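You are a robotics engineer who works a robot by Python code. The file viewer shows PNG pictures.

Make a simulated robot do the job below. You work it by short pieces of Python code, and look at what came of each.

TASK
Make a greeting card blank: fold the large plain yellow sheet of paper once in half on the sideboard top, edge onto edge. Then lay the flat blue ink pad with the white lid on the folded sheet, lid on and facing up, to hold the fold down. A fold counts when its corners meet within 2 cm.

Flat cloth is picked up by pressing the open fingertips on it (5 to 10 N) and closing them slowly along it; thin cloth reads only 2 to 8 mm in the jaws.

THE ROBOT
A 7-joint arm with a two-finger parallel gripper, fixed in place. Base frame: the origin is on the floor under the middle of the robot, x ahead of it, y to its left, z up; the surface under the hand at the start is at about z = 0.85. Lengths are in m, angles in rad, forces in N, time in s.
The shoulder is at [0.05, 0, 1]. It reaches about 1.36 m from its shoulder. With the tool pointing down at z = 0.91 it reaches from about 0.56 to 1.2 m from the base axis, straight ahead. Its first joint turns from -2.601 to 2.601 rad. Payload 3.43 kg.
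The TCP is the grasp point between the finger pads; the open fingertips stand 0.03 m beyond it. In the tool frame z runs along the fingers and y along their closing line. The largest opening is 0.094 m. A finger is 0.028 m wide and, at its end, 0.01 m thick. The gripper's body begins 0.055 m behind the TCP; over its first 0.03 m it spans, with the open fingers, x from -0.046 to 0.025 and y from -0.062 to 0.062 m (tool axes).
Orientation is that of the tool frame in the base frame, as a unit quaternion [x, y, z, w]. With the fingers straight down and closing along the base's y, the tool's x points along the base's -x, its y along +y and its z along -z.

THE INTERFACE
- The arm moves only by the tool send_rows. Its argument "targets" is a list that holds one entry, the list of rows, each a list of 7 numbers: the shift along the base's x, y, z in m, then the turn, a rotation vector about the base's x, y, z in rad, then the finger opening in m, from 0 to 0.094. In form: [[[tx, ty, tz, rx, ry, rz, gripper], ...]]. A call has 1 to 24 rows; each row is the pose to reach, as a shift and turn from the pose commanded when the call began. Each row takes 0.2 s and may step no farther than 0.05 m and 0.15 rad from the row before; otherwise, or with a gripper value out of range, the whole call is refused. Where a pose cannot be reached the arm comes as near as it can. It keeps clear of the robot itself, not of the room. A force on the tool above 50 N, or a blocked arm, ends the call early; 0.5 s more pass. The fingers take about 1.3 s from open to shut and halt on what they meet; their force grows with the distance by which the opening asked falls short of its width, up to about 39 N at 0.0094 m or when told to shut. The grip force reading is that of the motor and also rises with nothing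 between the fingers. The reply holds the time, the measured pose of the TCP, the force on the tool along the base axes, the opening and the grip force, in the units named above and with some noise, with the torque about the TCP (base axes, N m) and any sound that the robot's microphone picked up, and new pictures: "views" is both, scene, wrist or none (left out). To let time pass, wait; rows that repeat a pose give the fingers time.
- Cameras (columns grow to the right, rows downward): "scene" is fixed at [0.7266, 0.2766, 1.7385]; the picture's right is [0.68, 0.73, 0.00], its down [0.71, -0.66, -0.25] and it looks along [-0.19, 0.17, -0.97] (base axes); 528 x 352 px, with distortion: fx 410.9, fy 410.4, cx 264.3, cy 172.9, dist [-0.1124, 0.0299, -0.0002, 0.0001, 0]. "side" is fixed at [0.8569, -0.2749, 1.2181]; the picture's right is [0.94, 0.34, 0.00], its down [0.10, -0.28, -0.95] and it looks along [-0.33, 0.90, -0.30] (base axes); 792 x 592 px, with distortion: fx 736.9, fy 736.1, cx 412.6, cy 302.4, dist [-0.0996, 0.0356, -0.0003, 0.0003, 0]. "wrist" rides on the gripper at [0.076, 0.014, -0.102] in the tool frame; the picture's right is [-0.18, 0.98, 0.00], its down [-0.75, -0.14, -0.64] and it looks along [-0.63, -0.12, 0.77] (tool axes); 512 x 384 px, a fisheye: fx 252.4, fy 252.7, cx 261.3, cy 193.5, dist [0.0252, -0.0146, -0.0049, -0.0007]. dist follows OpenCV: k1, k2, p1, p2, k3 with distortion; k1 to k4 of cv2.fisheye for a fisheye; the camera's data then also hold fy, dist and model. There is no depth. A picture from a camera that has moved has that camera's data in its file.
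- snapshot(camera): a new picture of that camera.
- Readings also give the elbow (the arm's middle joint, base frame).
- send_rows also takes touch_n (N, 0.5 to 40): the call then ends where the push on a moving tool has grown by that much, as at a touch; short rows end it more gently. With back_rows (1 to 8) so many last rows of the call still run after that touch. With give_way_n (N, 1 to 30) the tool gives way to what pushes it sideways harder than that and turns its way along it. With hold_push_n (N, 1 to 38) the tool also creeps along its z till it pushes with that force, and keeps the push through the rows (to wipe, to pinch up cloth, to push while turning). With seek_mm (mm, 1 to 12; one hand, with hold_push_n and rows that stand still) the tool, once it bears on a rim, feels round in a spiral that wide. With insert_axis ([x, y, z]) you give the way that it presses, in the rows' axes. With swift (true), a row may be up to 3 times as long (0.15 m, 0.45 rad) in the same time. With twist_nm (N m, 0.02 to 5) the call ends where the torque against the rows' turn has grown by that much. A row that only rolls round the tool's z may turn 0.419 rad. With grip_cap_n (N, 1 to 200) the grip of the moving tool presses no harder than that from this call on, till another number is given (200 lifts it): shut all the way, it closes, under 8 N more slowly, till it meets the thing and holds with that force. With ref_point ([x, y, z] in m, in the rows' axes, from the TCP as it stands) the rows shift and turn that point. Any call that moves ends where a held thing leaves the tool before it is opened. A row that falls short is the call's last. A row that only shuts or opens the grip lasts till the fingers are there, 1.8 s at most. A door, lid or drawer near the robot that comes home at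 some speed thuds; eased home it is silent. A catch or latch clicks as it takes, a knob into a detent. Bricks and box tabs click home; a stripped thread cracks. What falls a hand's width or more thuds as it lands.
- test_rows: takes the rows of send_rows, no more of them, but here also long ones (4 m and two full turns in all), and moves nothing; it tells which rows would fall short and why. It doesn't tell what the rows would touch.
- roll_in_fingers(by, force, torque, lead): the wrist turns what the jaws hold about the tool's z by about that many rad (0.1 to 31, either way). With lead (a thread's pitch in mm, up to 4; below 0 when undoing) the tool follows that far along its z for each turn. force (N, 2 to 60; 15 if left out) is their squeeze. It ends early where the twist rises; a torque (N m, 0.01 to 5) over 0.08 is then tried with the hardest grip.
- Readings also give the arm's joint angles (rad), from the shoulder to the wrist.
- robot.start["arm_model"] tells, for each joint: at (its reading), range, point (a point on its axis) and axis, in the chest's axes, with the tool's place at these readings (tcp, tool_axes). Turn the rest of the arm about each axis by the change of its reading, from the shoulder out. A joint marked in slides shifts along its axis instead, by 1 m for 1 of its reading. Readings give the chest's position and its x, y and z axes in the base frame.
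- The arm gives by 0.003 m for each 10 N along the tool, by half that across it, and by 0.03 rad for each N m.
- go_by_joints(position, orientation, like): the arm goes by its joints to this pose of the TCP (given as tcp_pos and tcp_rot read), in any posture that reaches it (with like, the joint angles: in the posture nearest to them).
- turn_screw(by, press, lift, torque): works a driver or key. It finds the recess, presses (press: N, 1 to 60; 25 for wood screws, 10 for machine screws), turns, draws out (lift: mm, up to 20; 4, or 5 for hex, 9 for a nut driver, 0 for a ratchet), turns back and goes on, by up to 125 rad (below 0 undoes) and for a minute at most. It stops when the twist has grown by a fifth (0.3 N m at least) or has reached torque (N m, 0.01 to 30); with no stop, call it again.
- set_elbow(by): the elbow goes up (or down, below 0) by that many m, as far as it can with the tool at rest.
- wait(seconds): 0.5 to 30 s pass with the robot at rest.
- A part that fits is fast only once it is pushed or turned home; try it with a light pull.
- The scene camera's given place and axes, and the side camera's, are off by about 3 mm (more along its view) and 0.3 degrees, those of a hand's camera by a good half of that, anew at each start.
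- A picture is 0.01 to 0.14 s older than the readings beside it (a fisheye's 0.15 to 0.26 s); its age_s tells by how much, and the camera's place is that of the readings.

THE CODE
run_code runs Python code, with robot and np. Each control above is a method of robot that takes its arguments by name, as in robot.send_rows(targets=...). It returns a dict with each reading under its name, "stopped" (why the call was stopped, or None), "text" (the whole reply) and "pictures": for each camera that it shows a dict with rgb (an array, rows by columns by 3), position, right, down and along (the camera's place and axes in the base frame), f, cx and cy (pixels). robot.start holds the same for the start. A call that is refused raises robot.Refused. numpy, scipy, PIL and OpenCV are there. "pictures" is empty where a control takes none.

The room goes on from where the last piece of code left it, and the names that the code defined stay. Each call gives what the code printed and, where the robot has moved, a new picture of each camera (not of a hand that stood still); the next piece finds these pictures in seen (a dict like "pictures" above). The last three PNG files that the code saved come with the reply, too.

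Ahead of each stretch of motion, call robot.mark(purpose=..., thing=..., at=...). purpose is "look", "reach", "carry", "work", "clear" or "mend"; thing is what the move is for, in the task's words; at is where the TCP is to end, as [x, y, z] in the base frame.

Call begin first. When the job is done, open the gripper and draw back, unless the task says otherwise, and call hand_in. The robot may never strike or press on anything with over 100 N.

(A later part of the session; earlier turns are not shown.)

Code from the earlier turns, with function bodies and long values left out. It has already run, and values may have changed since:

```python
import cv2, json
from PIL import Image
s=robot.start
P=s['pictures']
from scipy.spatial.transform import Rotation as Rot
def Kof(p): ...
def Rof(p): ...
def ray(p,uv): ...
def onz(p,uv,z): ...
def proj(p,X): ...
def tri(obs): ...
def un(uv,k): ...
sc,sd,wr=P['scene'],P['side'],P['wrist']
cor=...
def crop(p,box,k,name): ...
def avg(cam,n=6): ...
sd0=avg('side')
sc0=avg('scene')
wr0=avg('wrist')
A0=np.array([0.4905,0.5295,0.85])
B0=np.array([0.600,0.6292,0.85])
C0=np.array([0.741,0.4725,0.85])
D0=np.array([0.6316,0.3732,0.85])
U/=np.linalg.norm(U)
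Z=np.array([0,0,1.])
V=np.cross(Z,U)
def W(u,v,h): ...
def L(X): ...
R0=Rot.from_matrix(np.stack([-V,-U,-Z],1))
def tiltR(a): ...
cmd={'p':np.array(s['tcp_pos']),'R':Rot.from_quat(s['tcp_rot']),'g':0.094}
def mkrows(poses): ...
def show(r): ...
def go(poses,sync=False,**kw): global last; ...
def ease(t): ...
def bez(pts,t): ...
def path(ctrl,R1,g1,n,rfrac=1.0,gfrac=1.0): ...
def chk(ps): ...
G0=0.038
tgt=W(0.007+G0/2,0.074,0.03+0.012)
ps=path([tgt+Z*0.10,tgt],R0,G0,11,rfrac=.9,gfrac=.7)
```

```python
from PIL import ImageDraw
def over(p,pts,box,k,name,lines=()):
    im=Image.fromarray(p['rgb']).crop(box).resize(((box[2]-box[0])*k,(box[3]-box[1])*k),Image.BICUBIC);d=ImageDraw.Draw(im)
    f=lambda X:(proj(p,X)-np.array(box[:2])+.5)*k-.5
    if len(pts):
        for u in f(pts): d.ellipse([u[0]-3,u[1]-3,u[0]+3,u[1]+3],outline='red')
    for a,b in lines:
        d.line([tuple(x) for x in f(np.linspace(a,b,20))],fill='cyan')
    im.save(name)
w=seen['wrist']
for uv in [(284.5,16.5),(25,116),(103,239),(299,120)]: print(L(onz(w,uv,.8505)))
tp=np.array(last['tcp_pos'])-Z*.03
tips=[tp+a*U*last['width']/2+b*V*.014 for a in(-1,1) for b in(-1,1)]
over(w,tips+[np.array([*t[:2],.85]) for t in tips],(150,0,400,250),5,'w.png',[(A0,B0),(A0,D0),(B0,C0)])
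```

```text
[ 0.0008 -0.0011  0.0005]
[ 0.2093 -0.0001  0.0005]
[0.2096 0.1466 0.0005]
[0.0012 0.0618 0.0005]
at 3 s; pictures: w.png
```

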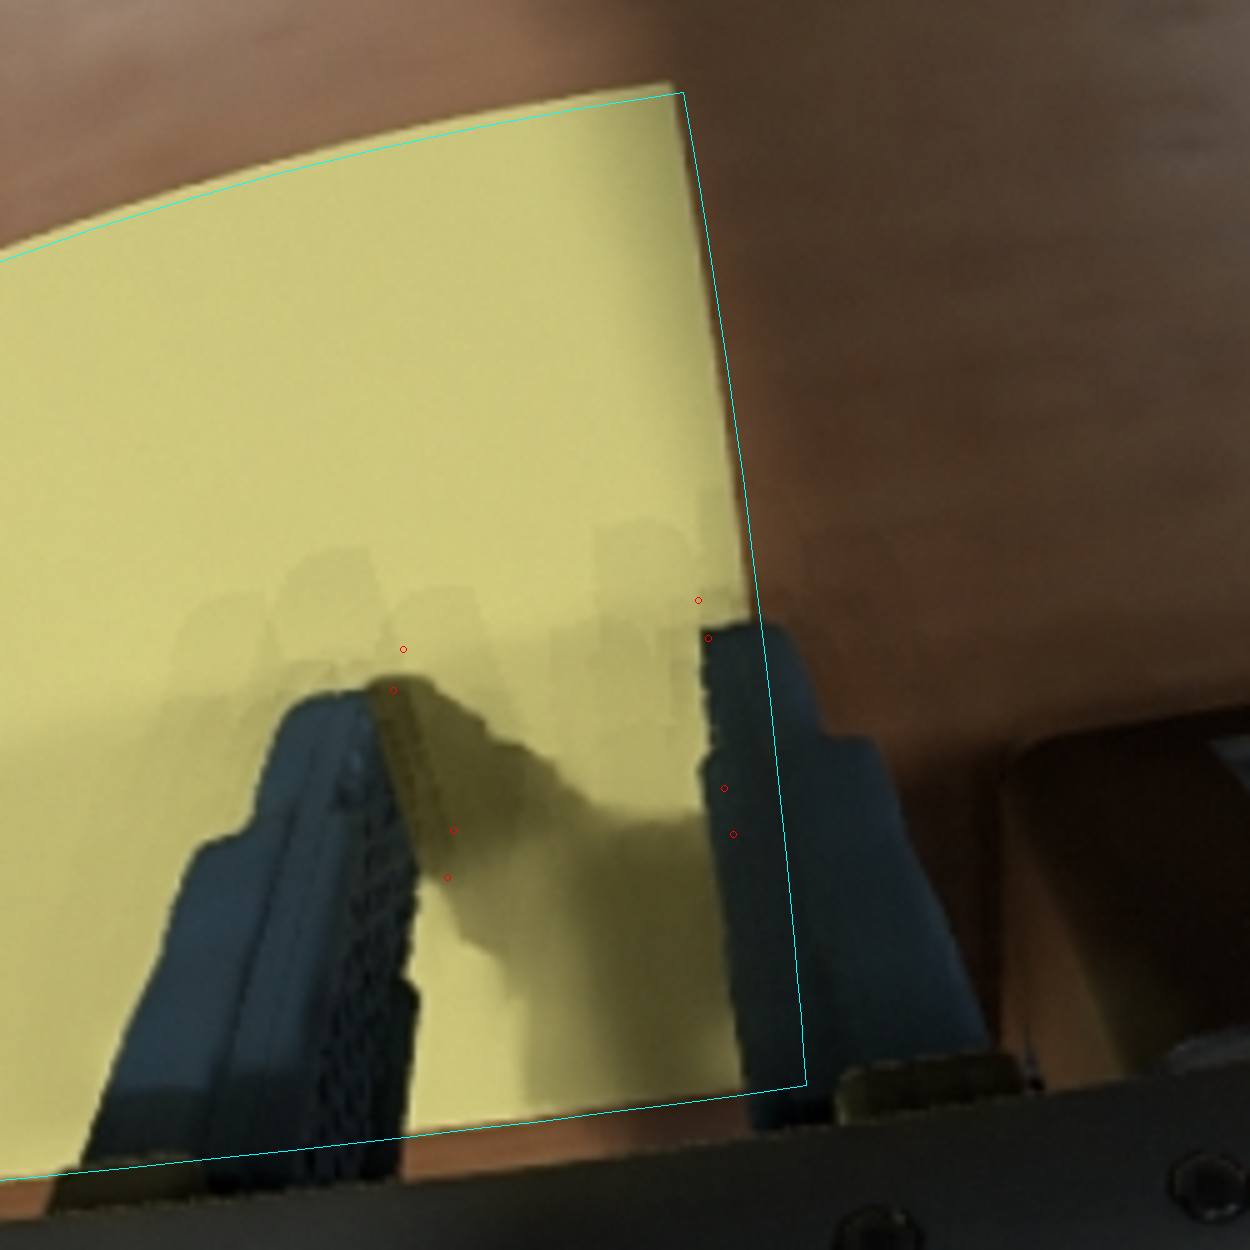

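```python
p0=cmd['p'].copy()
r=go([(p0-Z*d,R0,G0) for d in (.005,.009,.012,.014,.016)],touch_n=3,sync=True)
print(r['text'])
if r['stopped']:
    robot.mark(purpose='work',thing='large plain yellow sheet of paper',at=list(map(float,cmd['p'])))
    p1=cmd['p'].copy()
    gs=[G0,G0]+list(np.linspace(G0,0.0,13)[1:])+[0,0]
    r=go([(p1,R0,g) for g in gs],hold_push_n=7,sync=True,views='both')
    print(r['text'])
```

```text
t 4.1 stop stopped in row 5: the force on the tool changed by as much as was asked; the commanded pose now lies on the row's line, as far along as the tool got tcp [0.5627, 0.5608, 0.8816] tipL [0.0251 0.0746 0.0016] F [0.1, -0.4, 0.3] T [-0.02, -0.03, -0.04] w 0.0376 gf 0.0 q [-0.829, 1.677, 0.131, 0.131, 0.0, -1.677, 0.096]
time_s: 4.1
tcp_pos: [0.5627, 0.5608, 0.8816]
tcp_rot: [-0.359, 0.933, 0.0, 0.0]
contact_force: [0.1, -0.4, 0.3]
torque: [-0.02, -0.03, -0.04]
width: 0.0376
grip_force: 0.0
joint angles: [-0.829, 1.677, 0.131, 0.131, 0.0, -1.677, 0.096]
elbow: [0.4963, 0.4847, 1.0681]
joints allow a turn about the tool's z of: [2.793, -2.967]
chest position: [-0.001, 0.0005, 0.9989]
chest axes: [[1.0, 0.0, 0.0], [0.0, 1.0, 0.0], [0.0, 0.0, 1.0]]
stopped in row 5: the force on the tool changed by as much as was asked; the commanded pose now lies on the row's line, as far along as the tool got
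t 9.8 stop None tcp [0.5627, 0.5608, 0.8815] tipL [0.0251 0.0746 0.0015] F [0.7, 0.3, 8.8] T [0.0, 0.0, 0.01] w 0.0017 gf 39.2 q [-0.831, 1.677, 0.131, 0.131, -0.002, -1.674, 0.094]
time_s: 9.8
tcp_pos: [0.5627, 0.5608, 0.8815]
tcp_rot: [-0.359, 0.933, 0.0, 0.001]
contact_force: [0.7, 0.3, 8.8]
mean force: [-0.33, 0.44, 6.89]
torque: [0.0, 0.0, 0.01]
width: 0.0017
grip_force: 39.2
joint angles: [-0.831, 1.677, 0.131, 0.131, -0.002, -1.674, 0.094]
elbow: [0.4955, 0.4874, 1.0693]
joints allow a turn about the tool's z of: [2.793, -2.967]
chest position: [-0.0011, 0.0003, 0.9989]
chest axes: [[1.0, 0.0, 0.0002], [0.0, 1.0, 0.0002], [-0.0002, -0.0002, 1.0]]
at 10 s; pictures: scene, wrist, side
```

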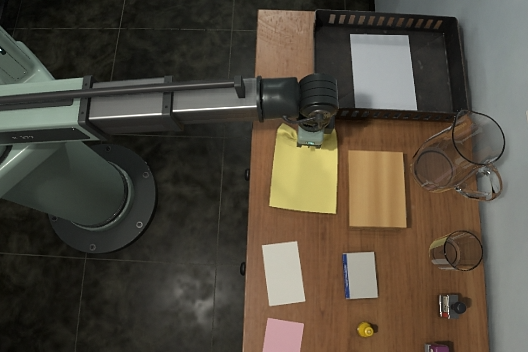

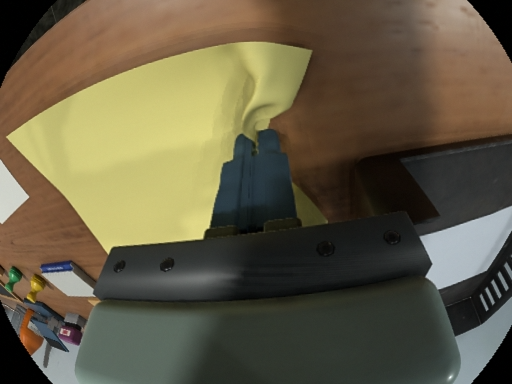

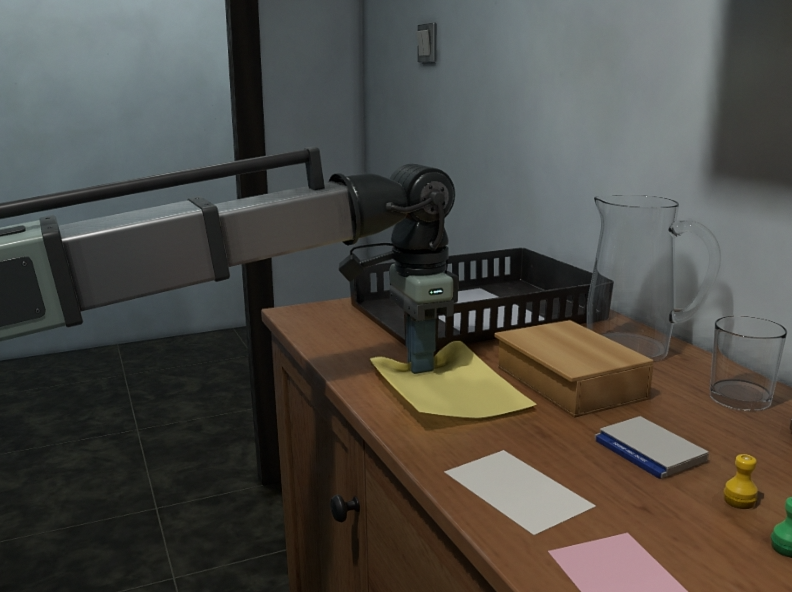

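```python
S=dict(seen)
crop(S['side'],(350,320,560,440),7,'p_side.png');crop(S['scene'],(255,110,350,230),9,'p_sc.png');crop(S['wrist'],(170,20,370,240),6,'p_wr.png')
```

```text
at 10 s; pictures: p_side.png, p_sc.png, p_wr.png
```

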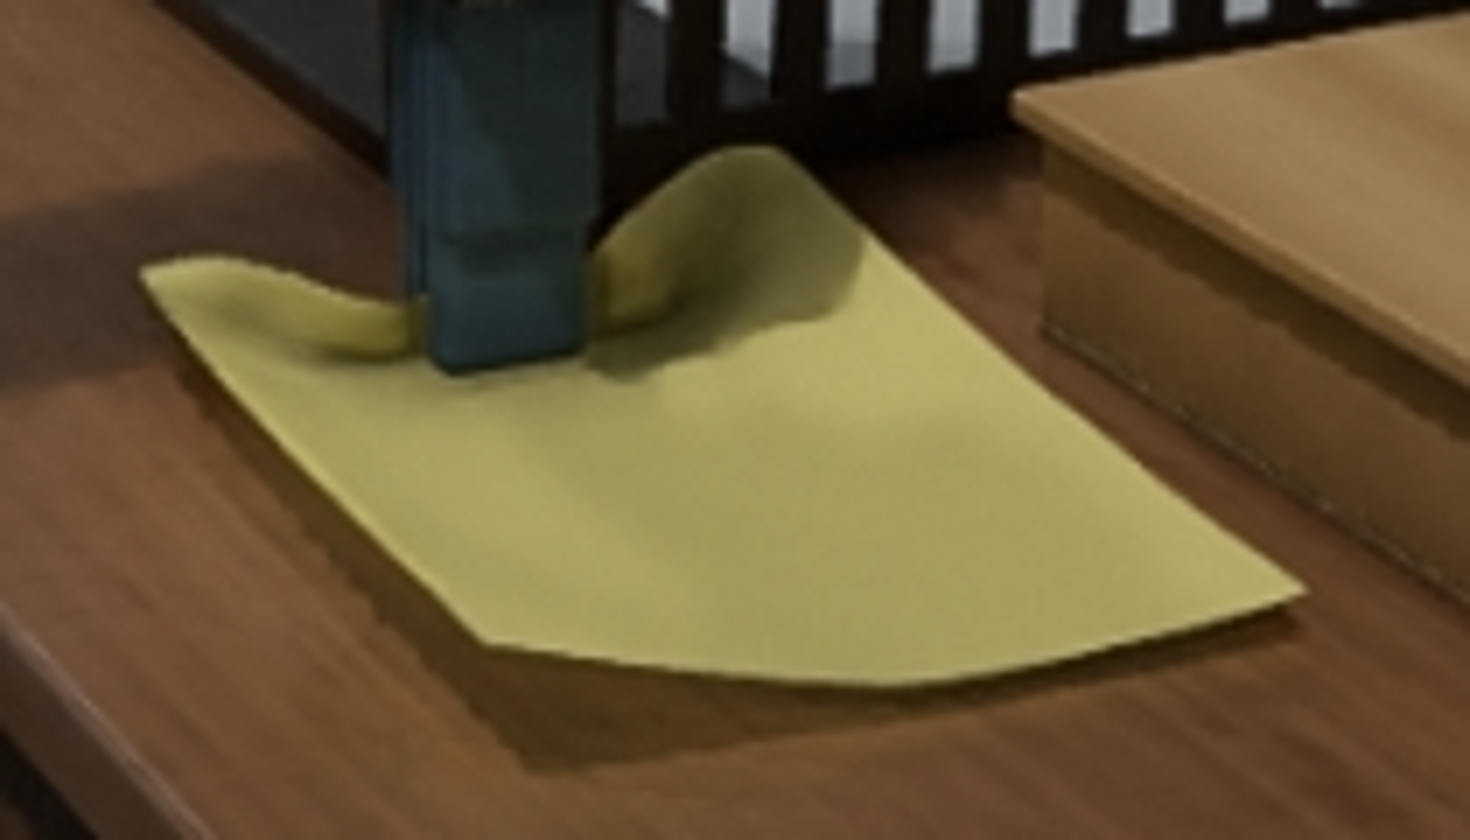

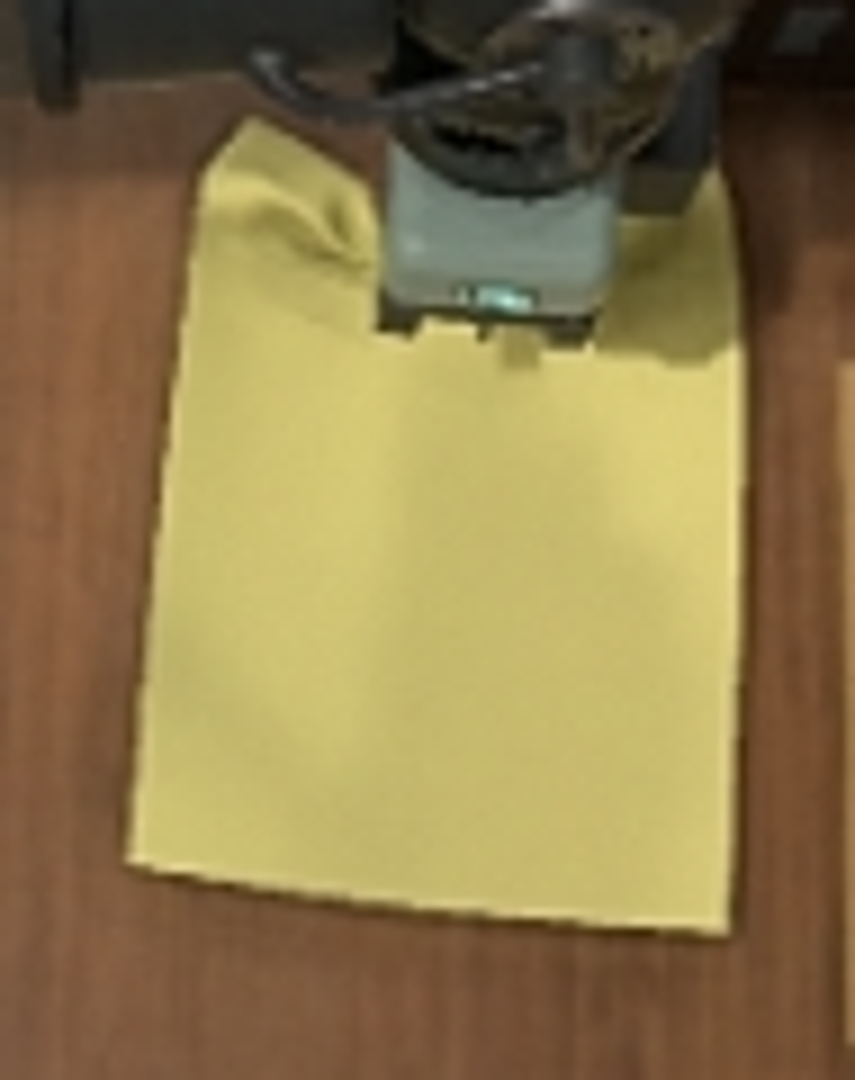

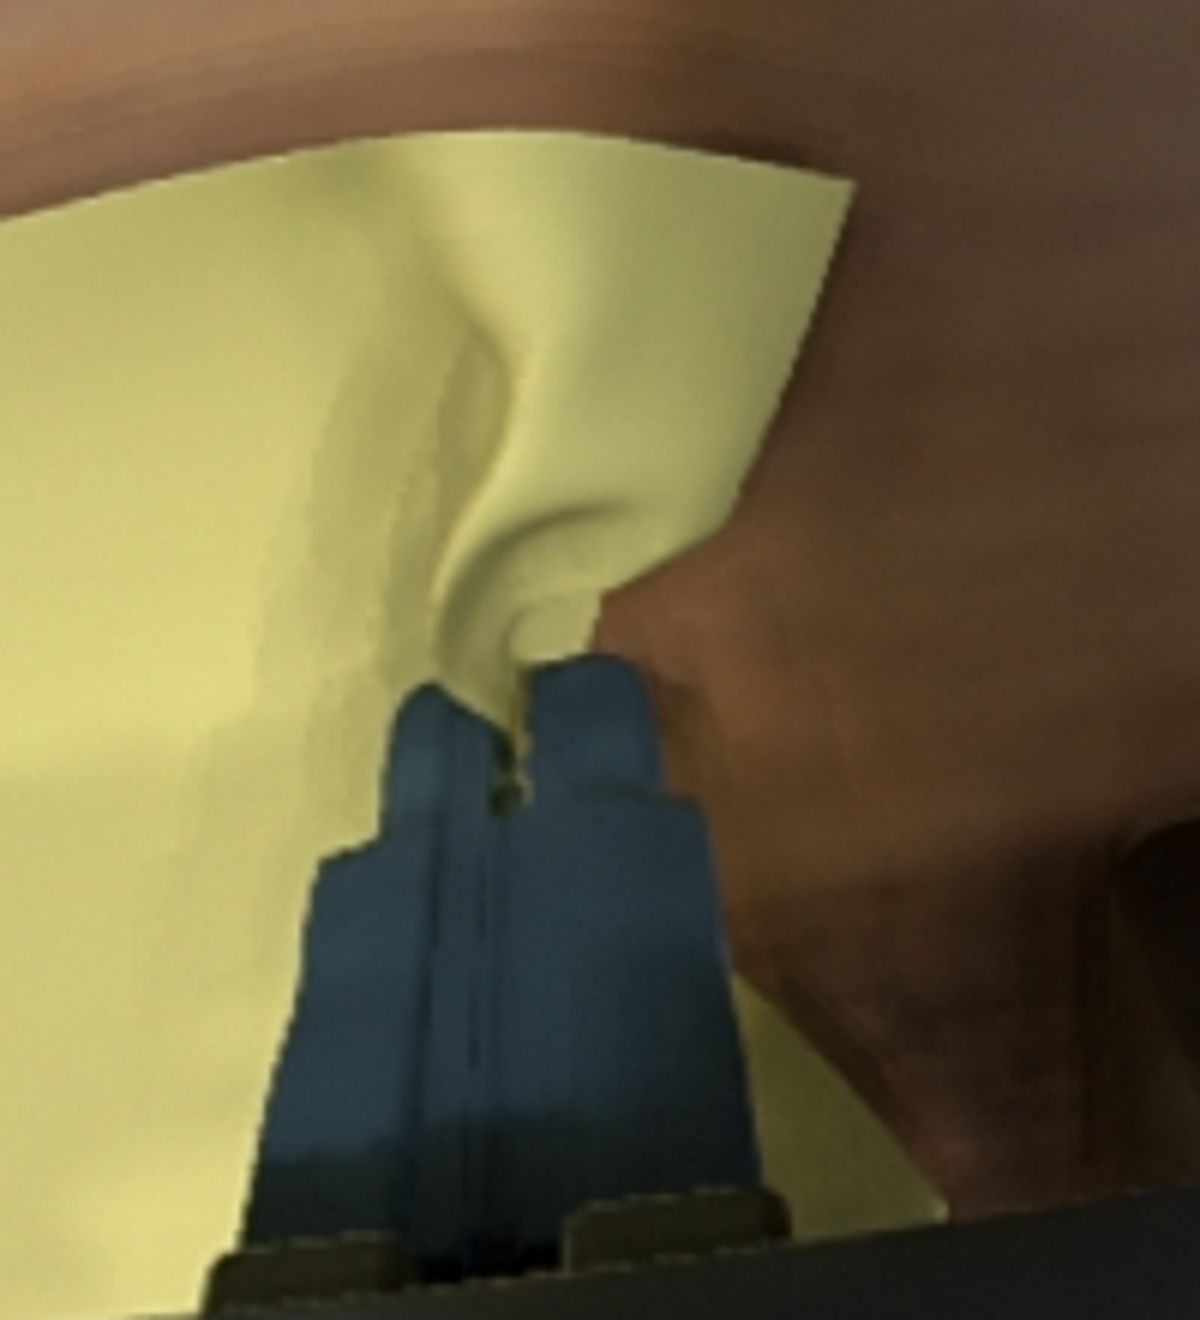

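```python
def tipPose(u,v,h,a,g=0.0,yaw=0.0):
    R=Rot.from_rotvec(Z*yaw)*tiltR(np.radians(a)); return (W(u,v,h)-R.apply([0,0,.03]),R,g)
ps=[]
for i in range(1,13):
    t=ease(i/12)
    u,h=bez([(0.025,0.0015),(0.028,0.06),(0.08,0.085)],t)
    ps.append(tipPose(u,0.074,h,55*t))
chk(ps);print(robot.test_rows(targets=[mkrows(ps)])['text'])
robot.mark(purpose='work',thing='large plain yellow sheet of paper',at=list(map(float,ps[-1][0])))
r=go(ps)
```

```text
max step 0.013294695948528142 0.11888035472206748
every row is in reach
t 12.5 stop None tcp [0.6163, 0.5001, 0.949] tipL [0.0814 0.0737 0.0819] F [-1.2, 0.0, -0.4] T [-0.04, -0.02, 0.0] w 0.0017 gf 38.4 q [-0.511, 1.653, 0.138, 0.138, 0.963, -1.801, -0.059]
at 13 s; pictures: scene, wrist, side
```

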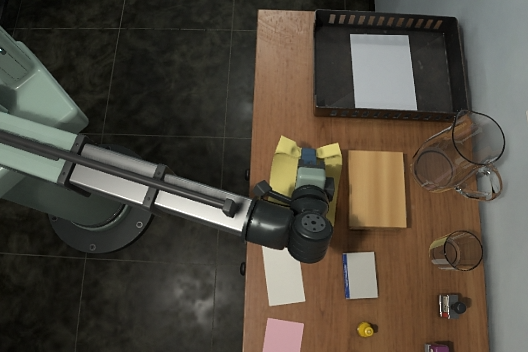

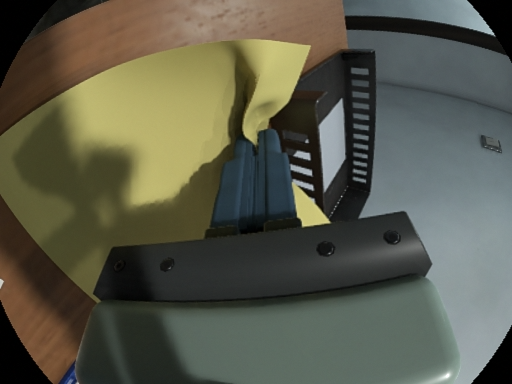

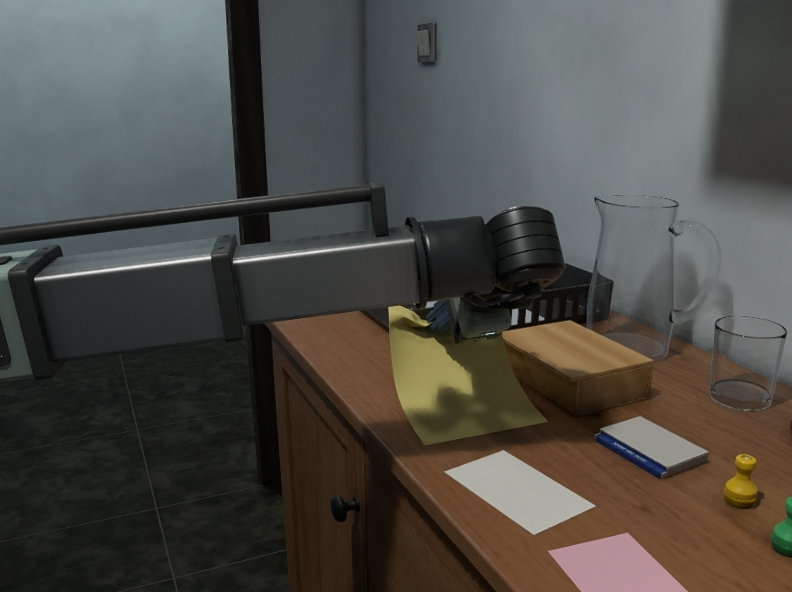

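```python
S=dict(seen)
crop(S['side'],(360,290,570,460),6,'p_side.png');crop(S['scene'],(255,120,360,240),9,'p_sc.png');crop(S['wrist'],(0,20,380,320),4,'p_wr.png')
```

```text
at 13 s; pictures: p_side.png, p_sc.png, p_wr.png
```

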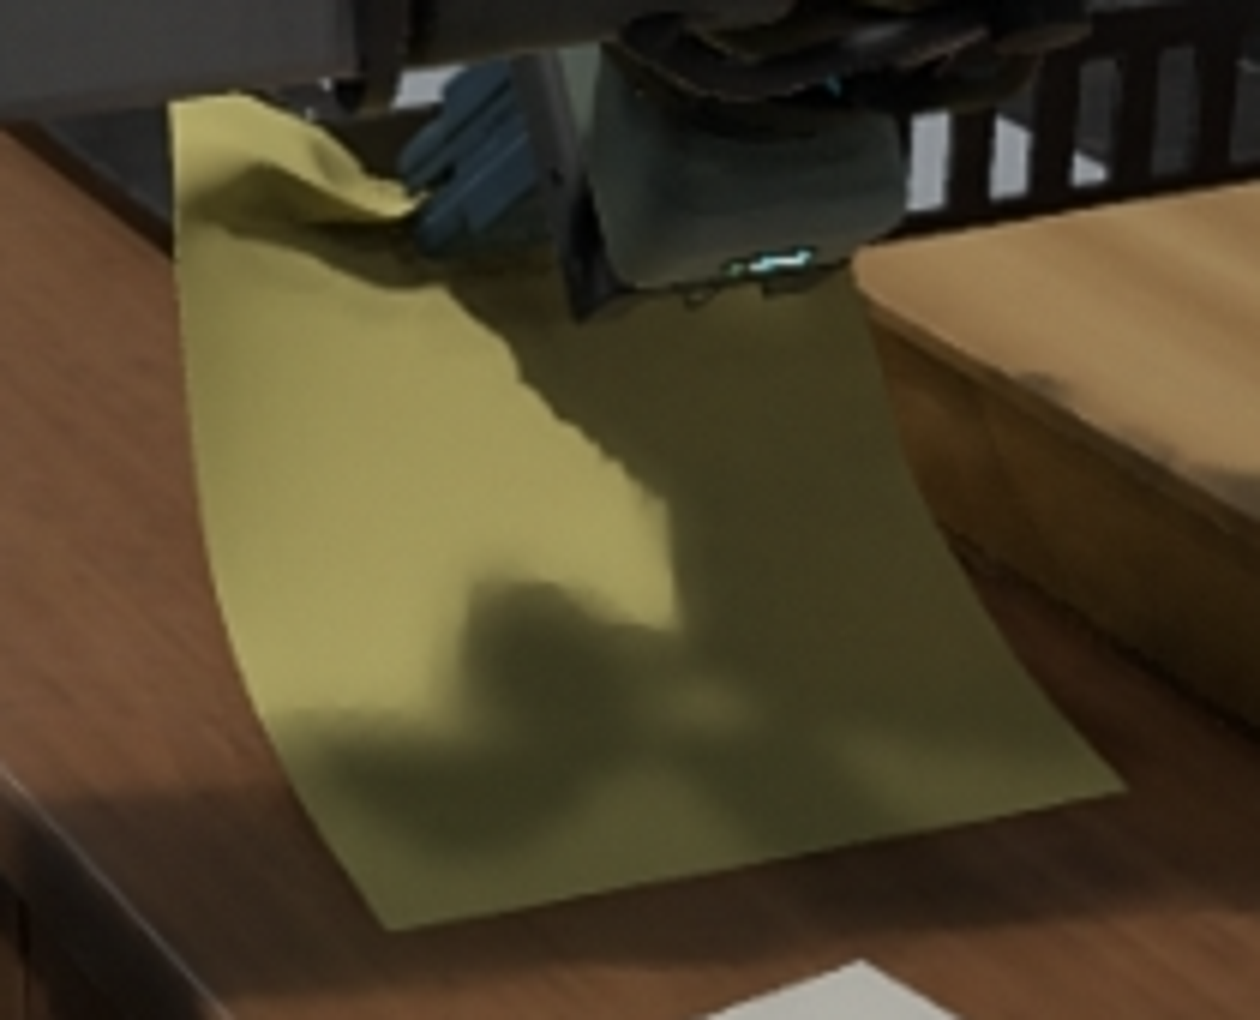

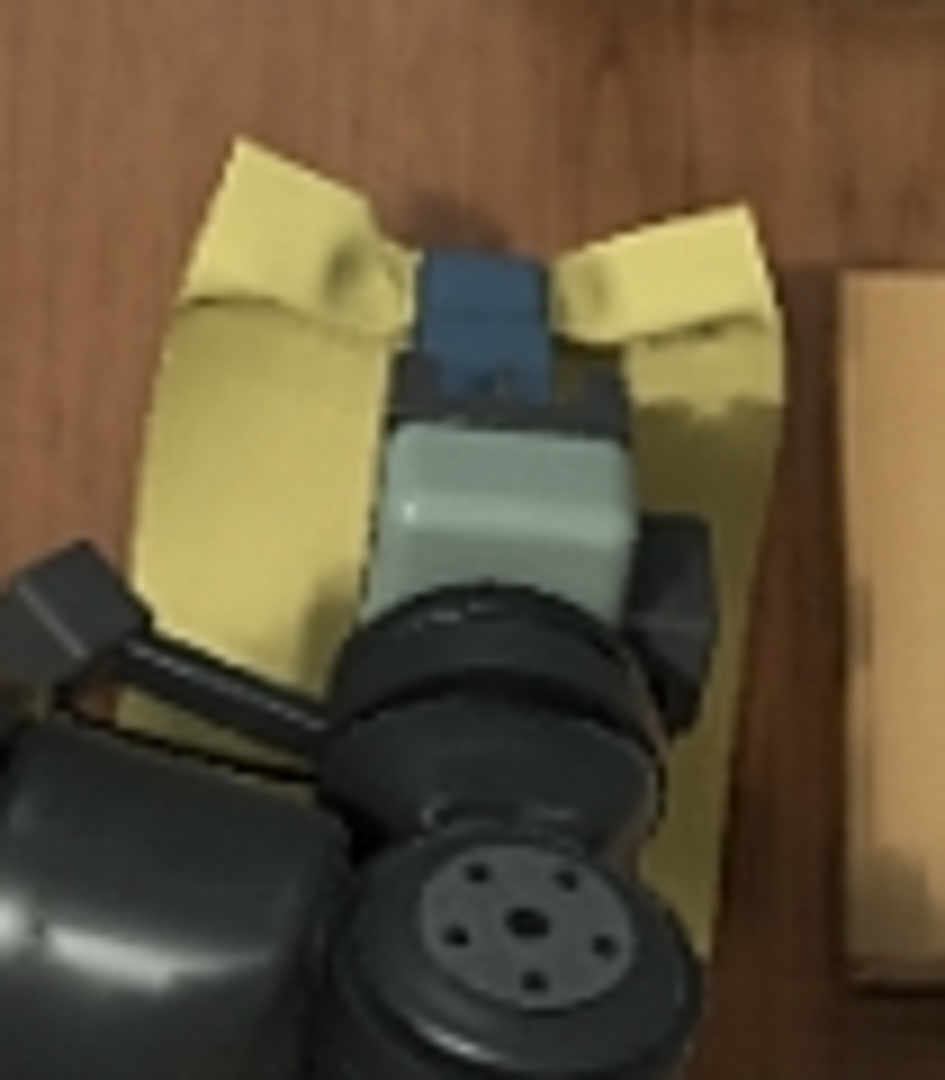

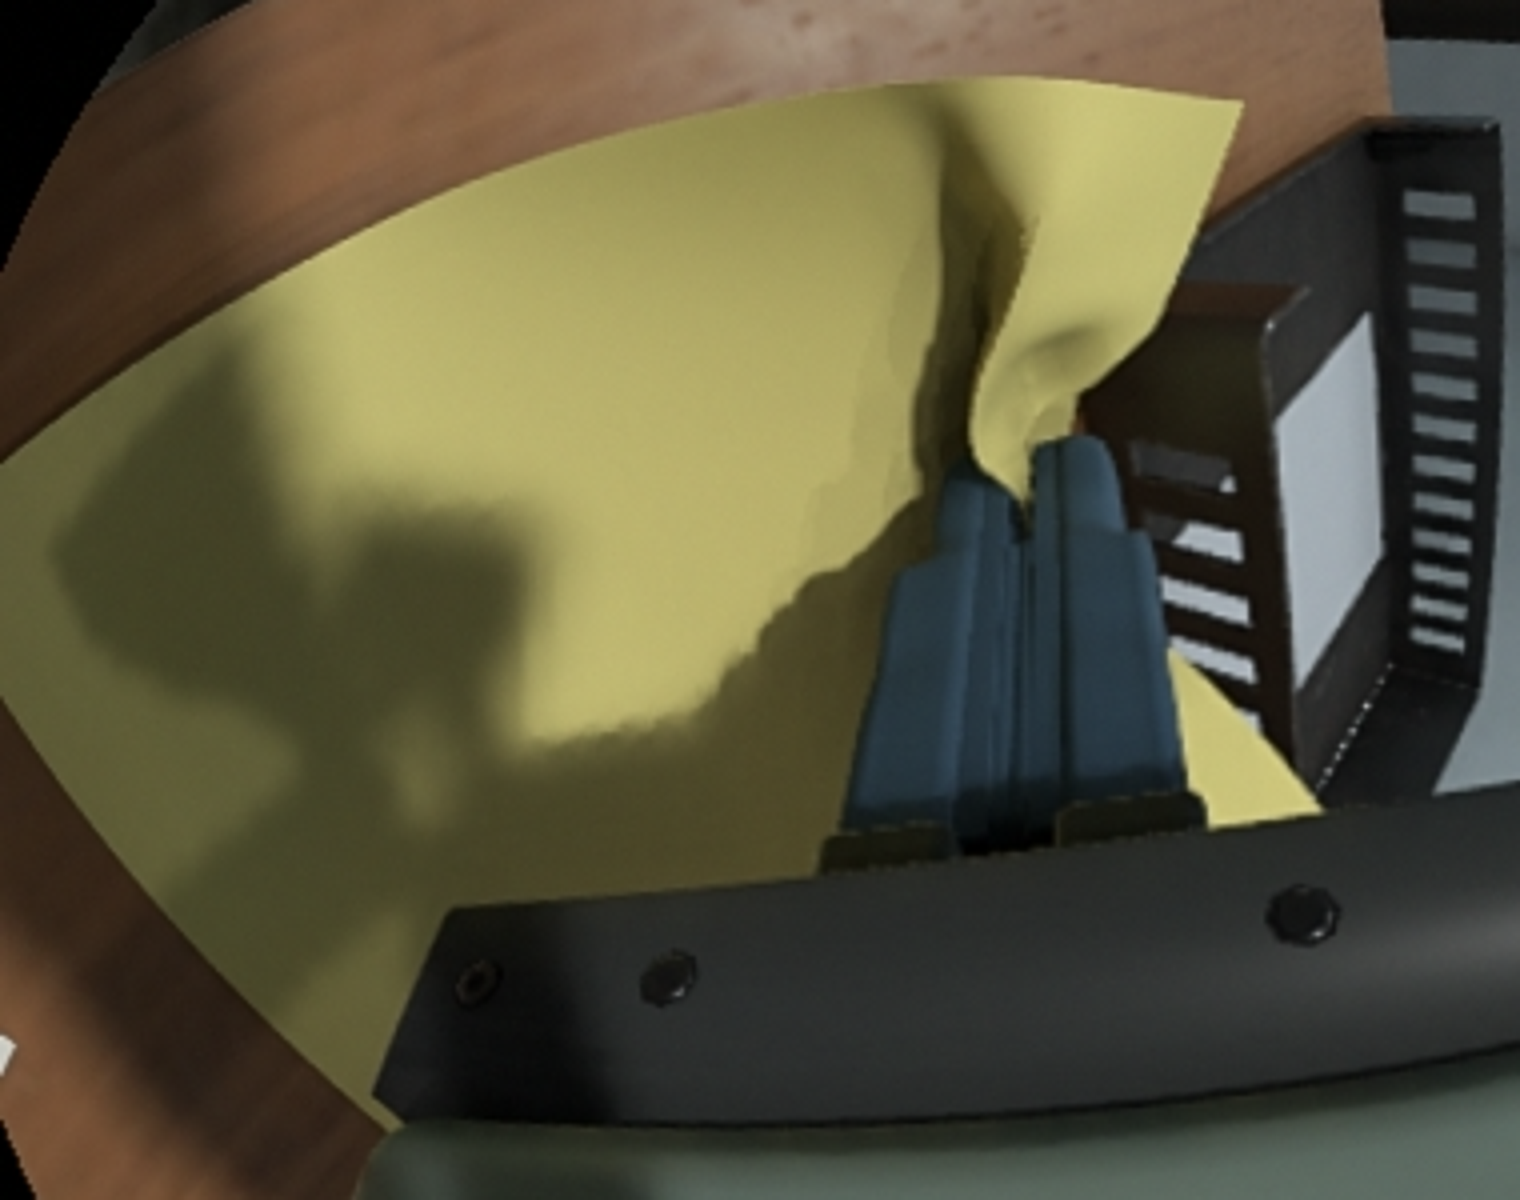

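```python
def cp(uv,box,k): return ((uv[0]+.5)/k-.5+box[0],(uv[1]+.5)/k-.5+box[1])
def onv(p,uv,v):
    o,d=ray(p,uv); t=(v-(o-A0)@V)/(d@V); return L(o+t*d)
bs=(360,290);bw=(0,20);bc=(255,120)
print('D',L(onz(S['side'],cp((388,931),bs,6),.8515)),'C',L(onz(S['side'],cp((1128,790),bs,6),.8515)))
print('A',L(tri([(S['scene'],cp((238,135),bc,9)),(S['wrist'],cp((1243,100),bw,4))])[0]))
def curve_match(pa,uvsa,pb,uvsb):
    uvsb=np.array(uvsb,float);t=np.linspace(0,len(uvsb)-1,300)
    dense=np.c_[np.interp(t,np.arange(len(uvsb)),uvsb[:,0]),np.interp(t,np.arange(len(uvsb)),uvsb[:,1])]
    out=[]
    for a in uvsa:
        best=min((tri([(pa,a),(pb,b)]) for b in dense),key=lambda x:x[1][0]);out.append(L(best[0]));print(L(best[0]),best[1])
    return np.array(out)
wu=[cp(x,bw,4) for x in [(1243,100),(1120,85),(1000,76),(900,82),(750,102),(600,135),(450,190),(300,262),(150,355),(0,462)]]
su=[cp(x,bs,6) for x in [(168,100),(175,200),(178,300),(188,420),(203,530),(228,640),(270,740),(325,840),(388,931)]]
E=curve_match(S['wrist'],wu,S['side'],su)
for x in wu: print(onv(S['wrist'],x,0.0))
```

```text
D [0.217  0.0007 0.0015] C [0.2194 0.1477 0.0015]
A [0.0605 0.0152 0.1118]
[0.0518 0.02   0.1039] [0.0037, 0.0037]
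[0.0844 0.0107 0.109 ] [0.0, 0.0]
[0.0965 0.0068 0.1029] [0.0, 0.0]
[0.1022 0.0052 0.0947] [0.0, 0.0]
[0.1085 0.0033 0.0786] [0.0, 0.0]
[0.1176 0.0015 0.062 ] [0.0, 0.0]
[0.1282 0.0008 0.0404] [0.0, 0.0]
[0.1454 0.0004 0.0223] [0.0, 0.0]
[0.1686 0.0005 0.0115] [0.0, 0.0]
[ 0.1957 -0.0005  0.0065] [0.0001, 0.0001]
[0.1702 0.     0.1644]
[ 0.1681 -0.      0.1615]
[0.1646 0.     0.1566]
[ 0.1621 -0.      0.1516]
[0.157  0.     0.1394]
[0.1477 0.     0.113 ]
[0.1456 0.     0.0828]
[ 0.1526 -0.      0.0518]
[0.1715 0.     0.0478]
[ 0.2018  0.     -0.0613]
at 13 s; pictures: none, as the robot has not moved
```

```python
ps=[]
for i in range(1,12):
    t=ease(i/11)
    u,h=bez([(0.08,0.085),(0.085,0.15),(0.11,0.185)],t)
    ps.append(tipPose(u,0.072,h,55+45*t**1.2))
chk(ps);print(robot.test_rows(targets=[mkrows(ps)])['text'])
robot.mark(purpose='work',thing='large plain yellow sheet of paper',at=list(map(float,ps[-1][0])))
r=go(ps)
```

```text
max step 0.012180774332804081 0.1130804547119633
every row is in reach
t 15.2 stop None tcp [0.6375, 0.4724, 1.0254] tipL [0.1113 0.071  0.1807] F [0.3, -0.5, 0.5] T [-0.01, -0.02, -0.02] w 0.0017 gf 38.8 q [-0.426, 1.559, 0.145, 0.145, 1.752, -1.873, 0.047]
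at 15 s; pictures: scene, wrist, side
```

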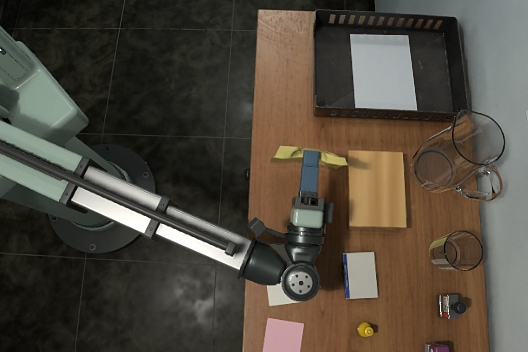

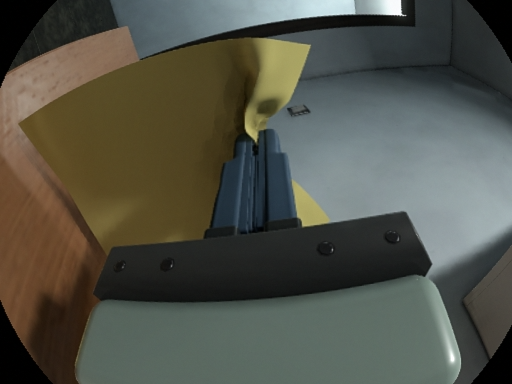

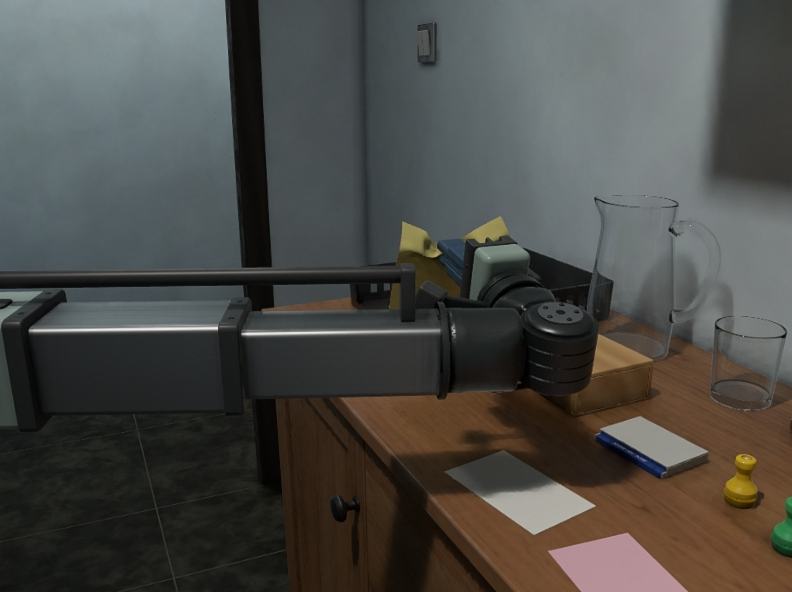

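```python
S=dict(seen)
crop(S['scene'],(255,120,370,200),12,'p_sc.png');crop(S['wrist'],(0,20,380,320),4,'p_wr.png');crop(S['side'],(360,200,570,430),5,'p_side.png')
for v in(-0.005,0,0.005): print('D',onv(S['wrist'],(19,122),v))
```

```text
D [ 0.2569 -0.005   0.1857]
D [ 0.0066  0.     -0.0662]
D [-0.2437  0.005  -0.3182]
at 15 s; pictures: p_sc.png, p_wr.png, p_side.png
```

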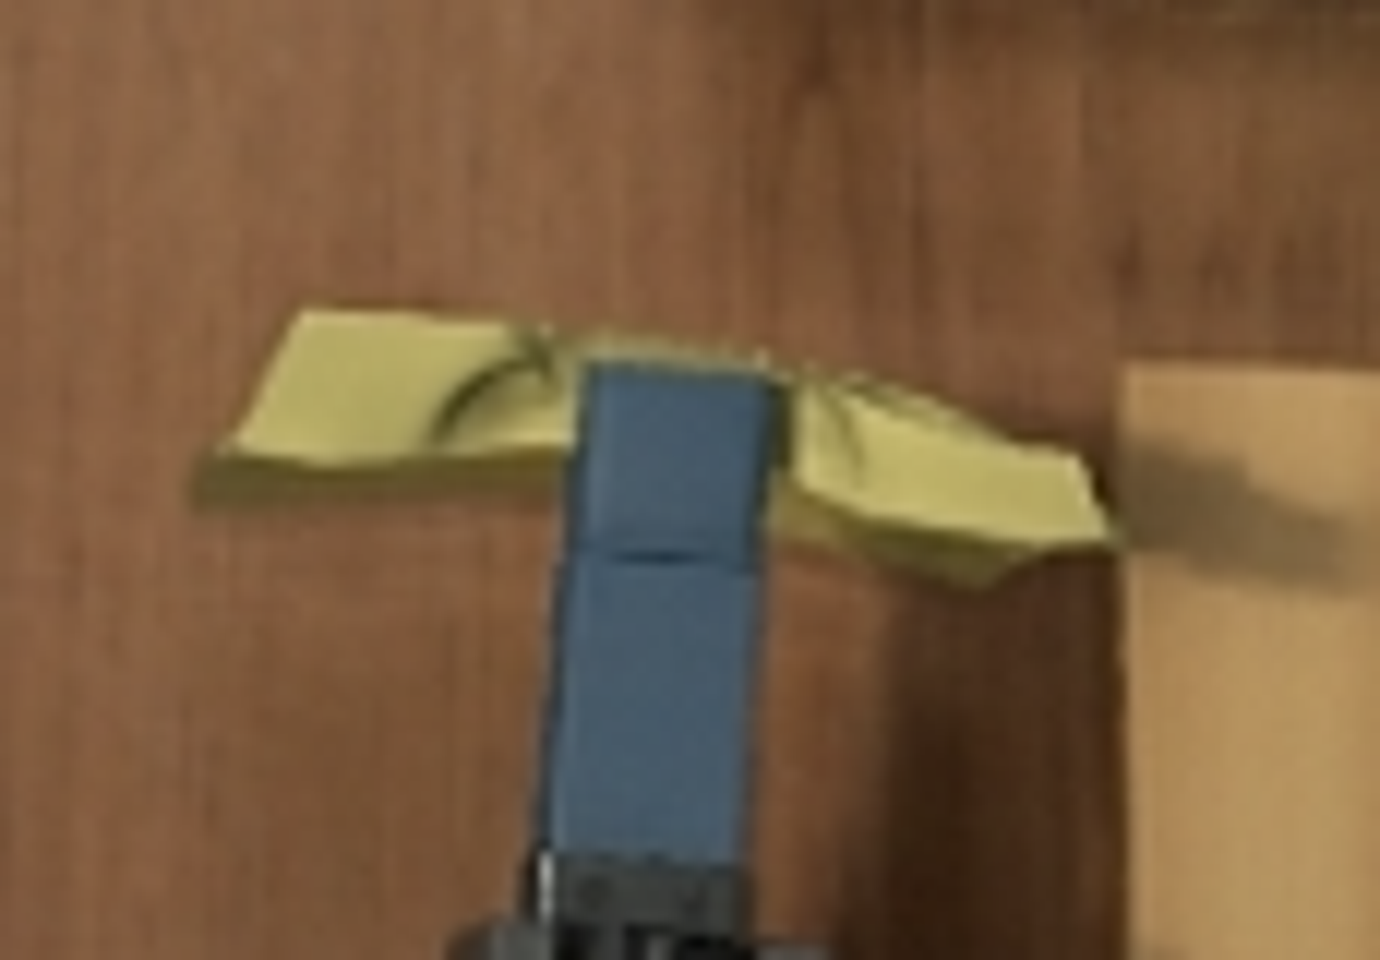

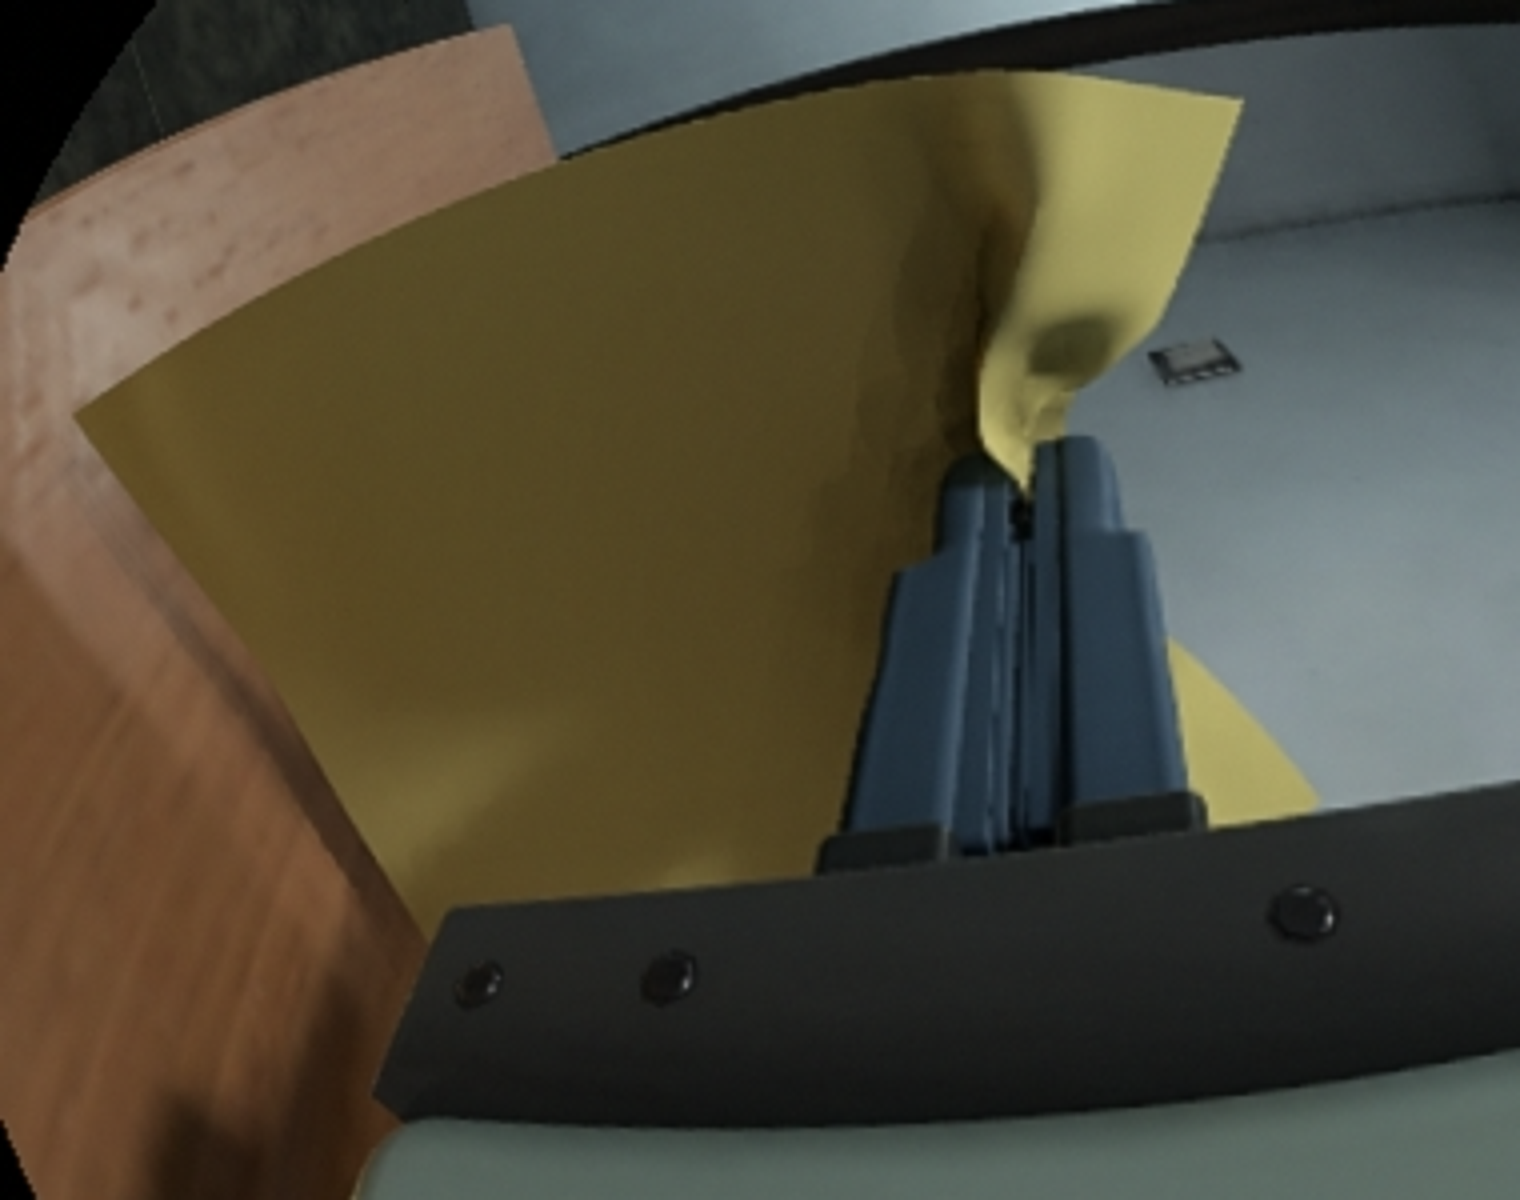

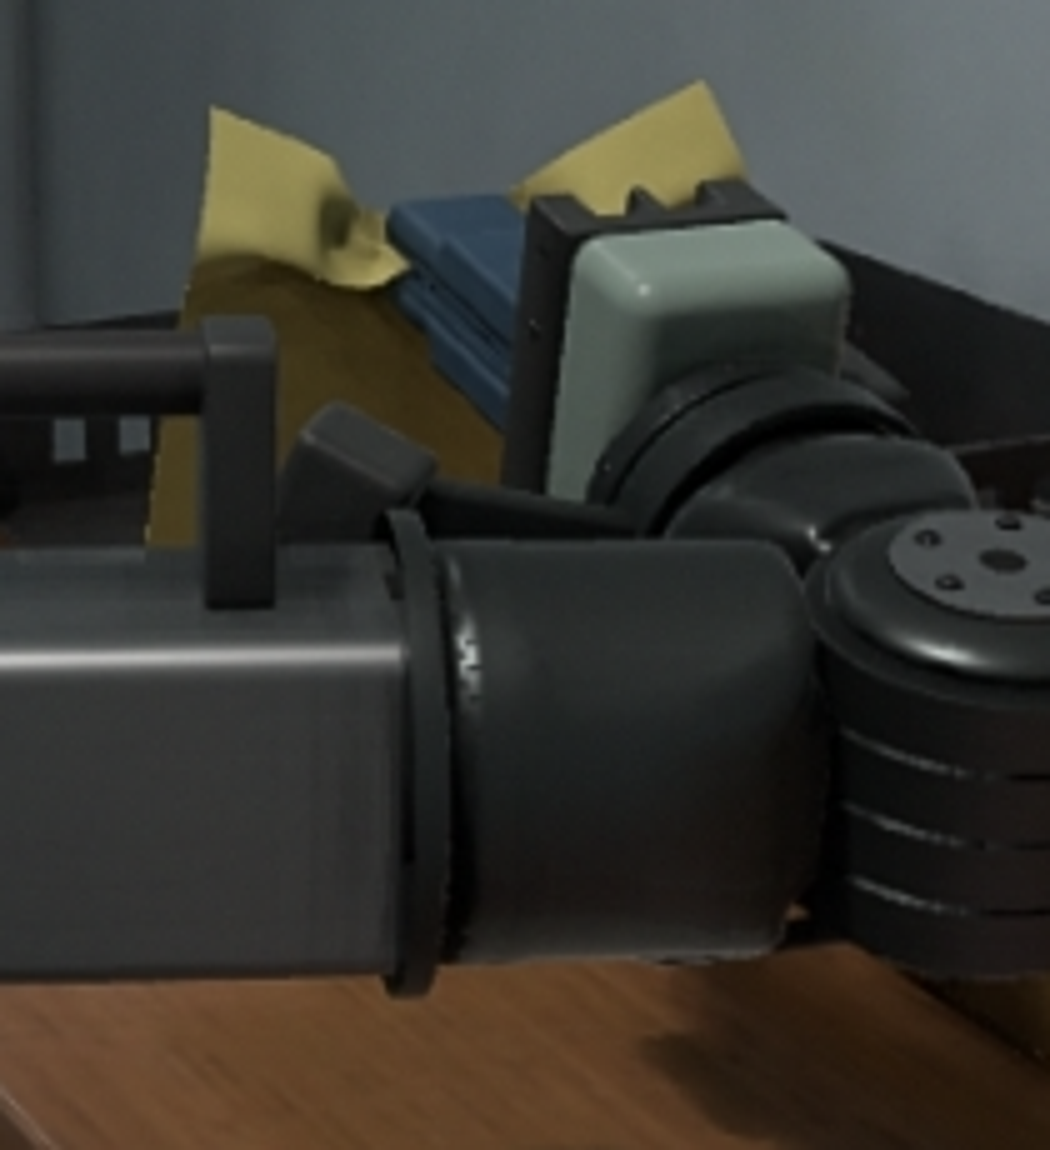

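```python
bc=(255,120)
for n,o in {'D':[(S['wrist'],cp((73,414),bw,4)),(S['scene'],cp((190,500),bc,12))],
 'A':[(S['wrist'],cp((1243,100),bw,4)),(S['scene'],cp((305,308),bc,12)),(S['side'],cp((212,105),(360,200),5))],
 'B':[(S['scene'],cp((1080,455),bc,12)),(S['side'],cp((703,80),(360,200),5))]}.items():
    X,e=tri(o);print(n,L(X),e)
print('C',L(onz(S['scene'],cp((978,588),bc,12),.865)))
print('mid far edge',L(onz(S['scene'],cp((600,335),bc,12),.865)))
```

```text
D [ 0.0895 -0.0025  0.0155] [0.0011, 0.0011]
A [0.1189 0.0138 0.2171] [0.0005, 0.0012, 0.0015]
B [0.1312 0.1259 0.2173] [0.0014, 0.0014]
C [0.093  0.1426 0.015 ]
mid far edge [0.0504 0.0698 0.015 ]
at 15 s; pictures: none, as the robot has not moved
```

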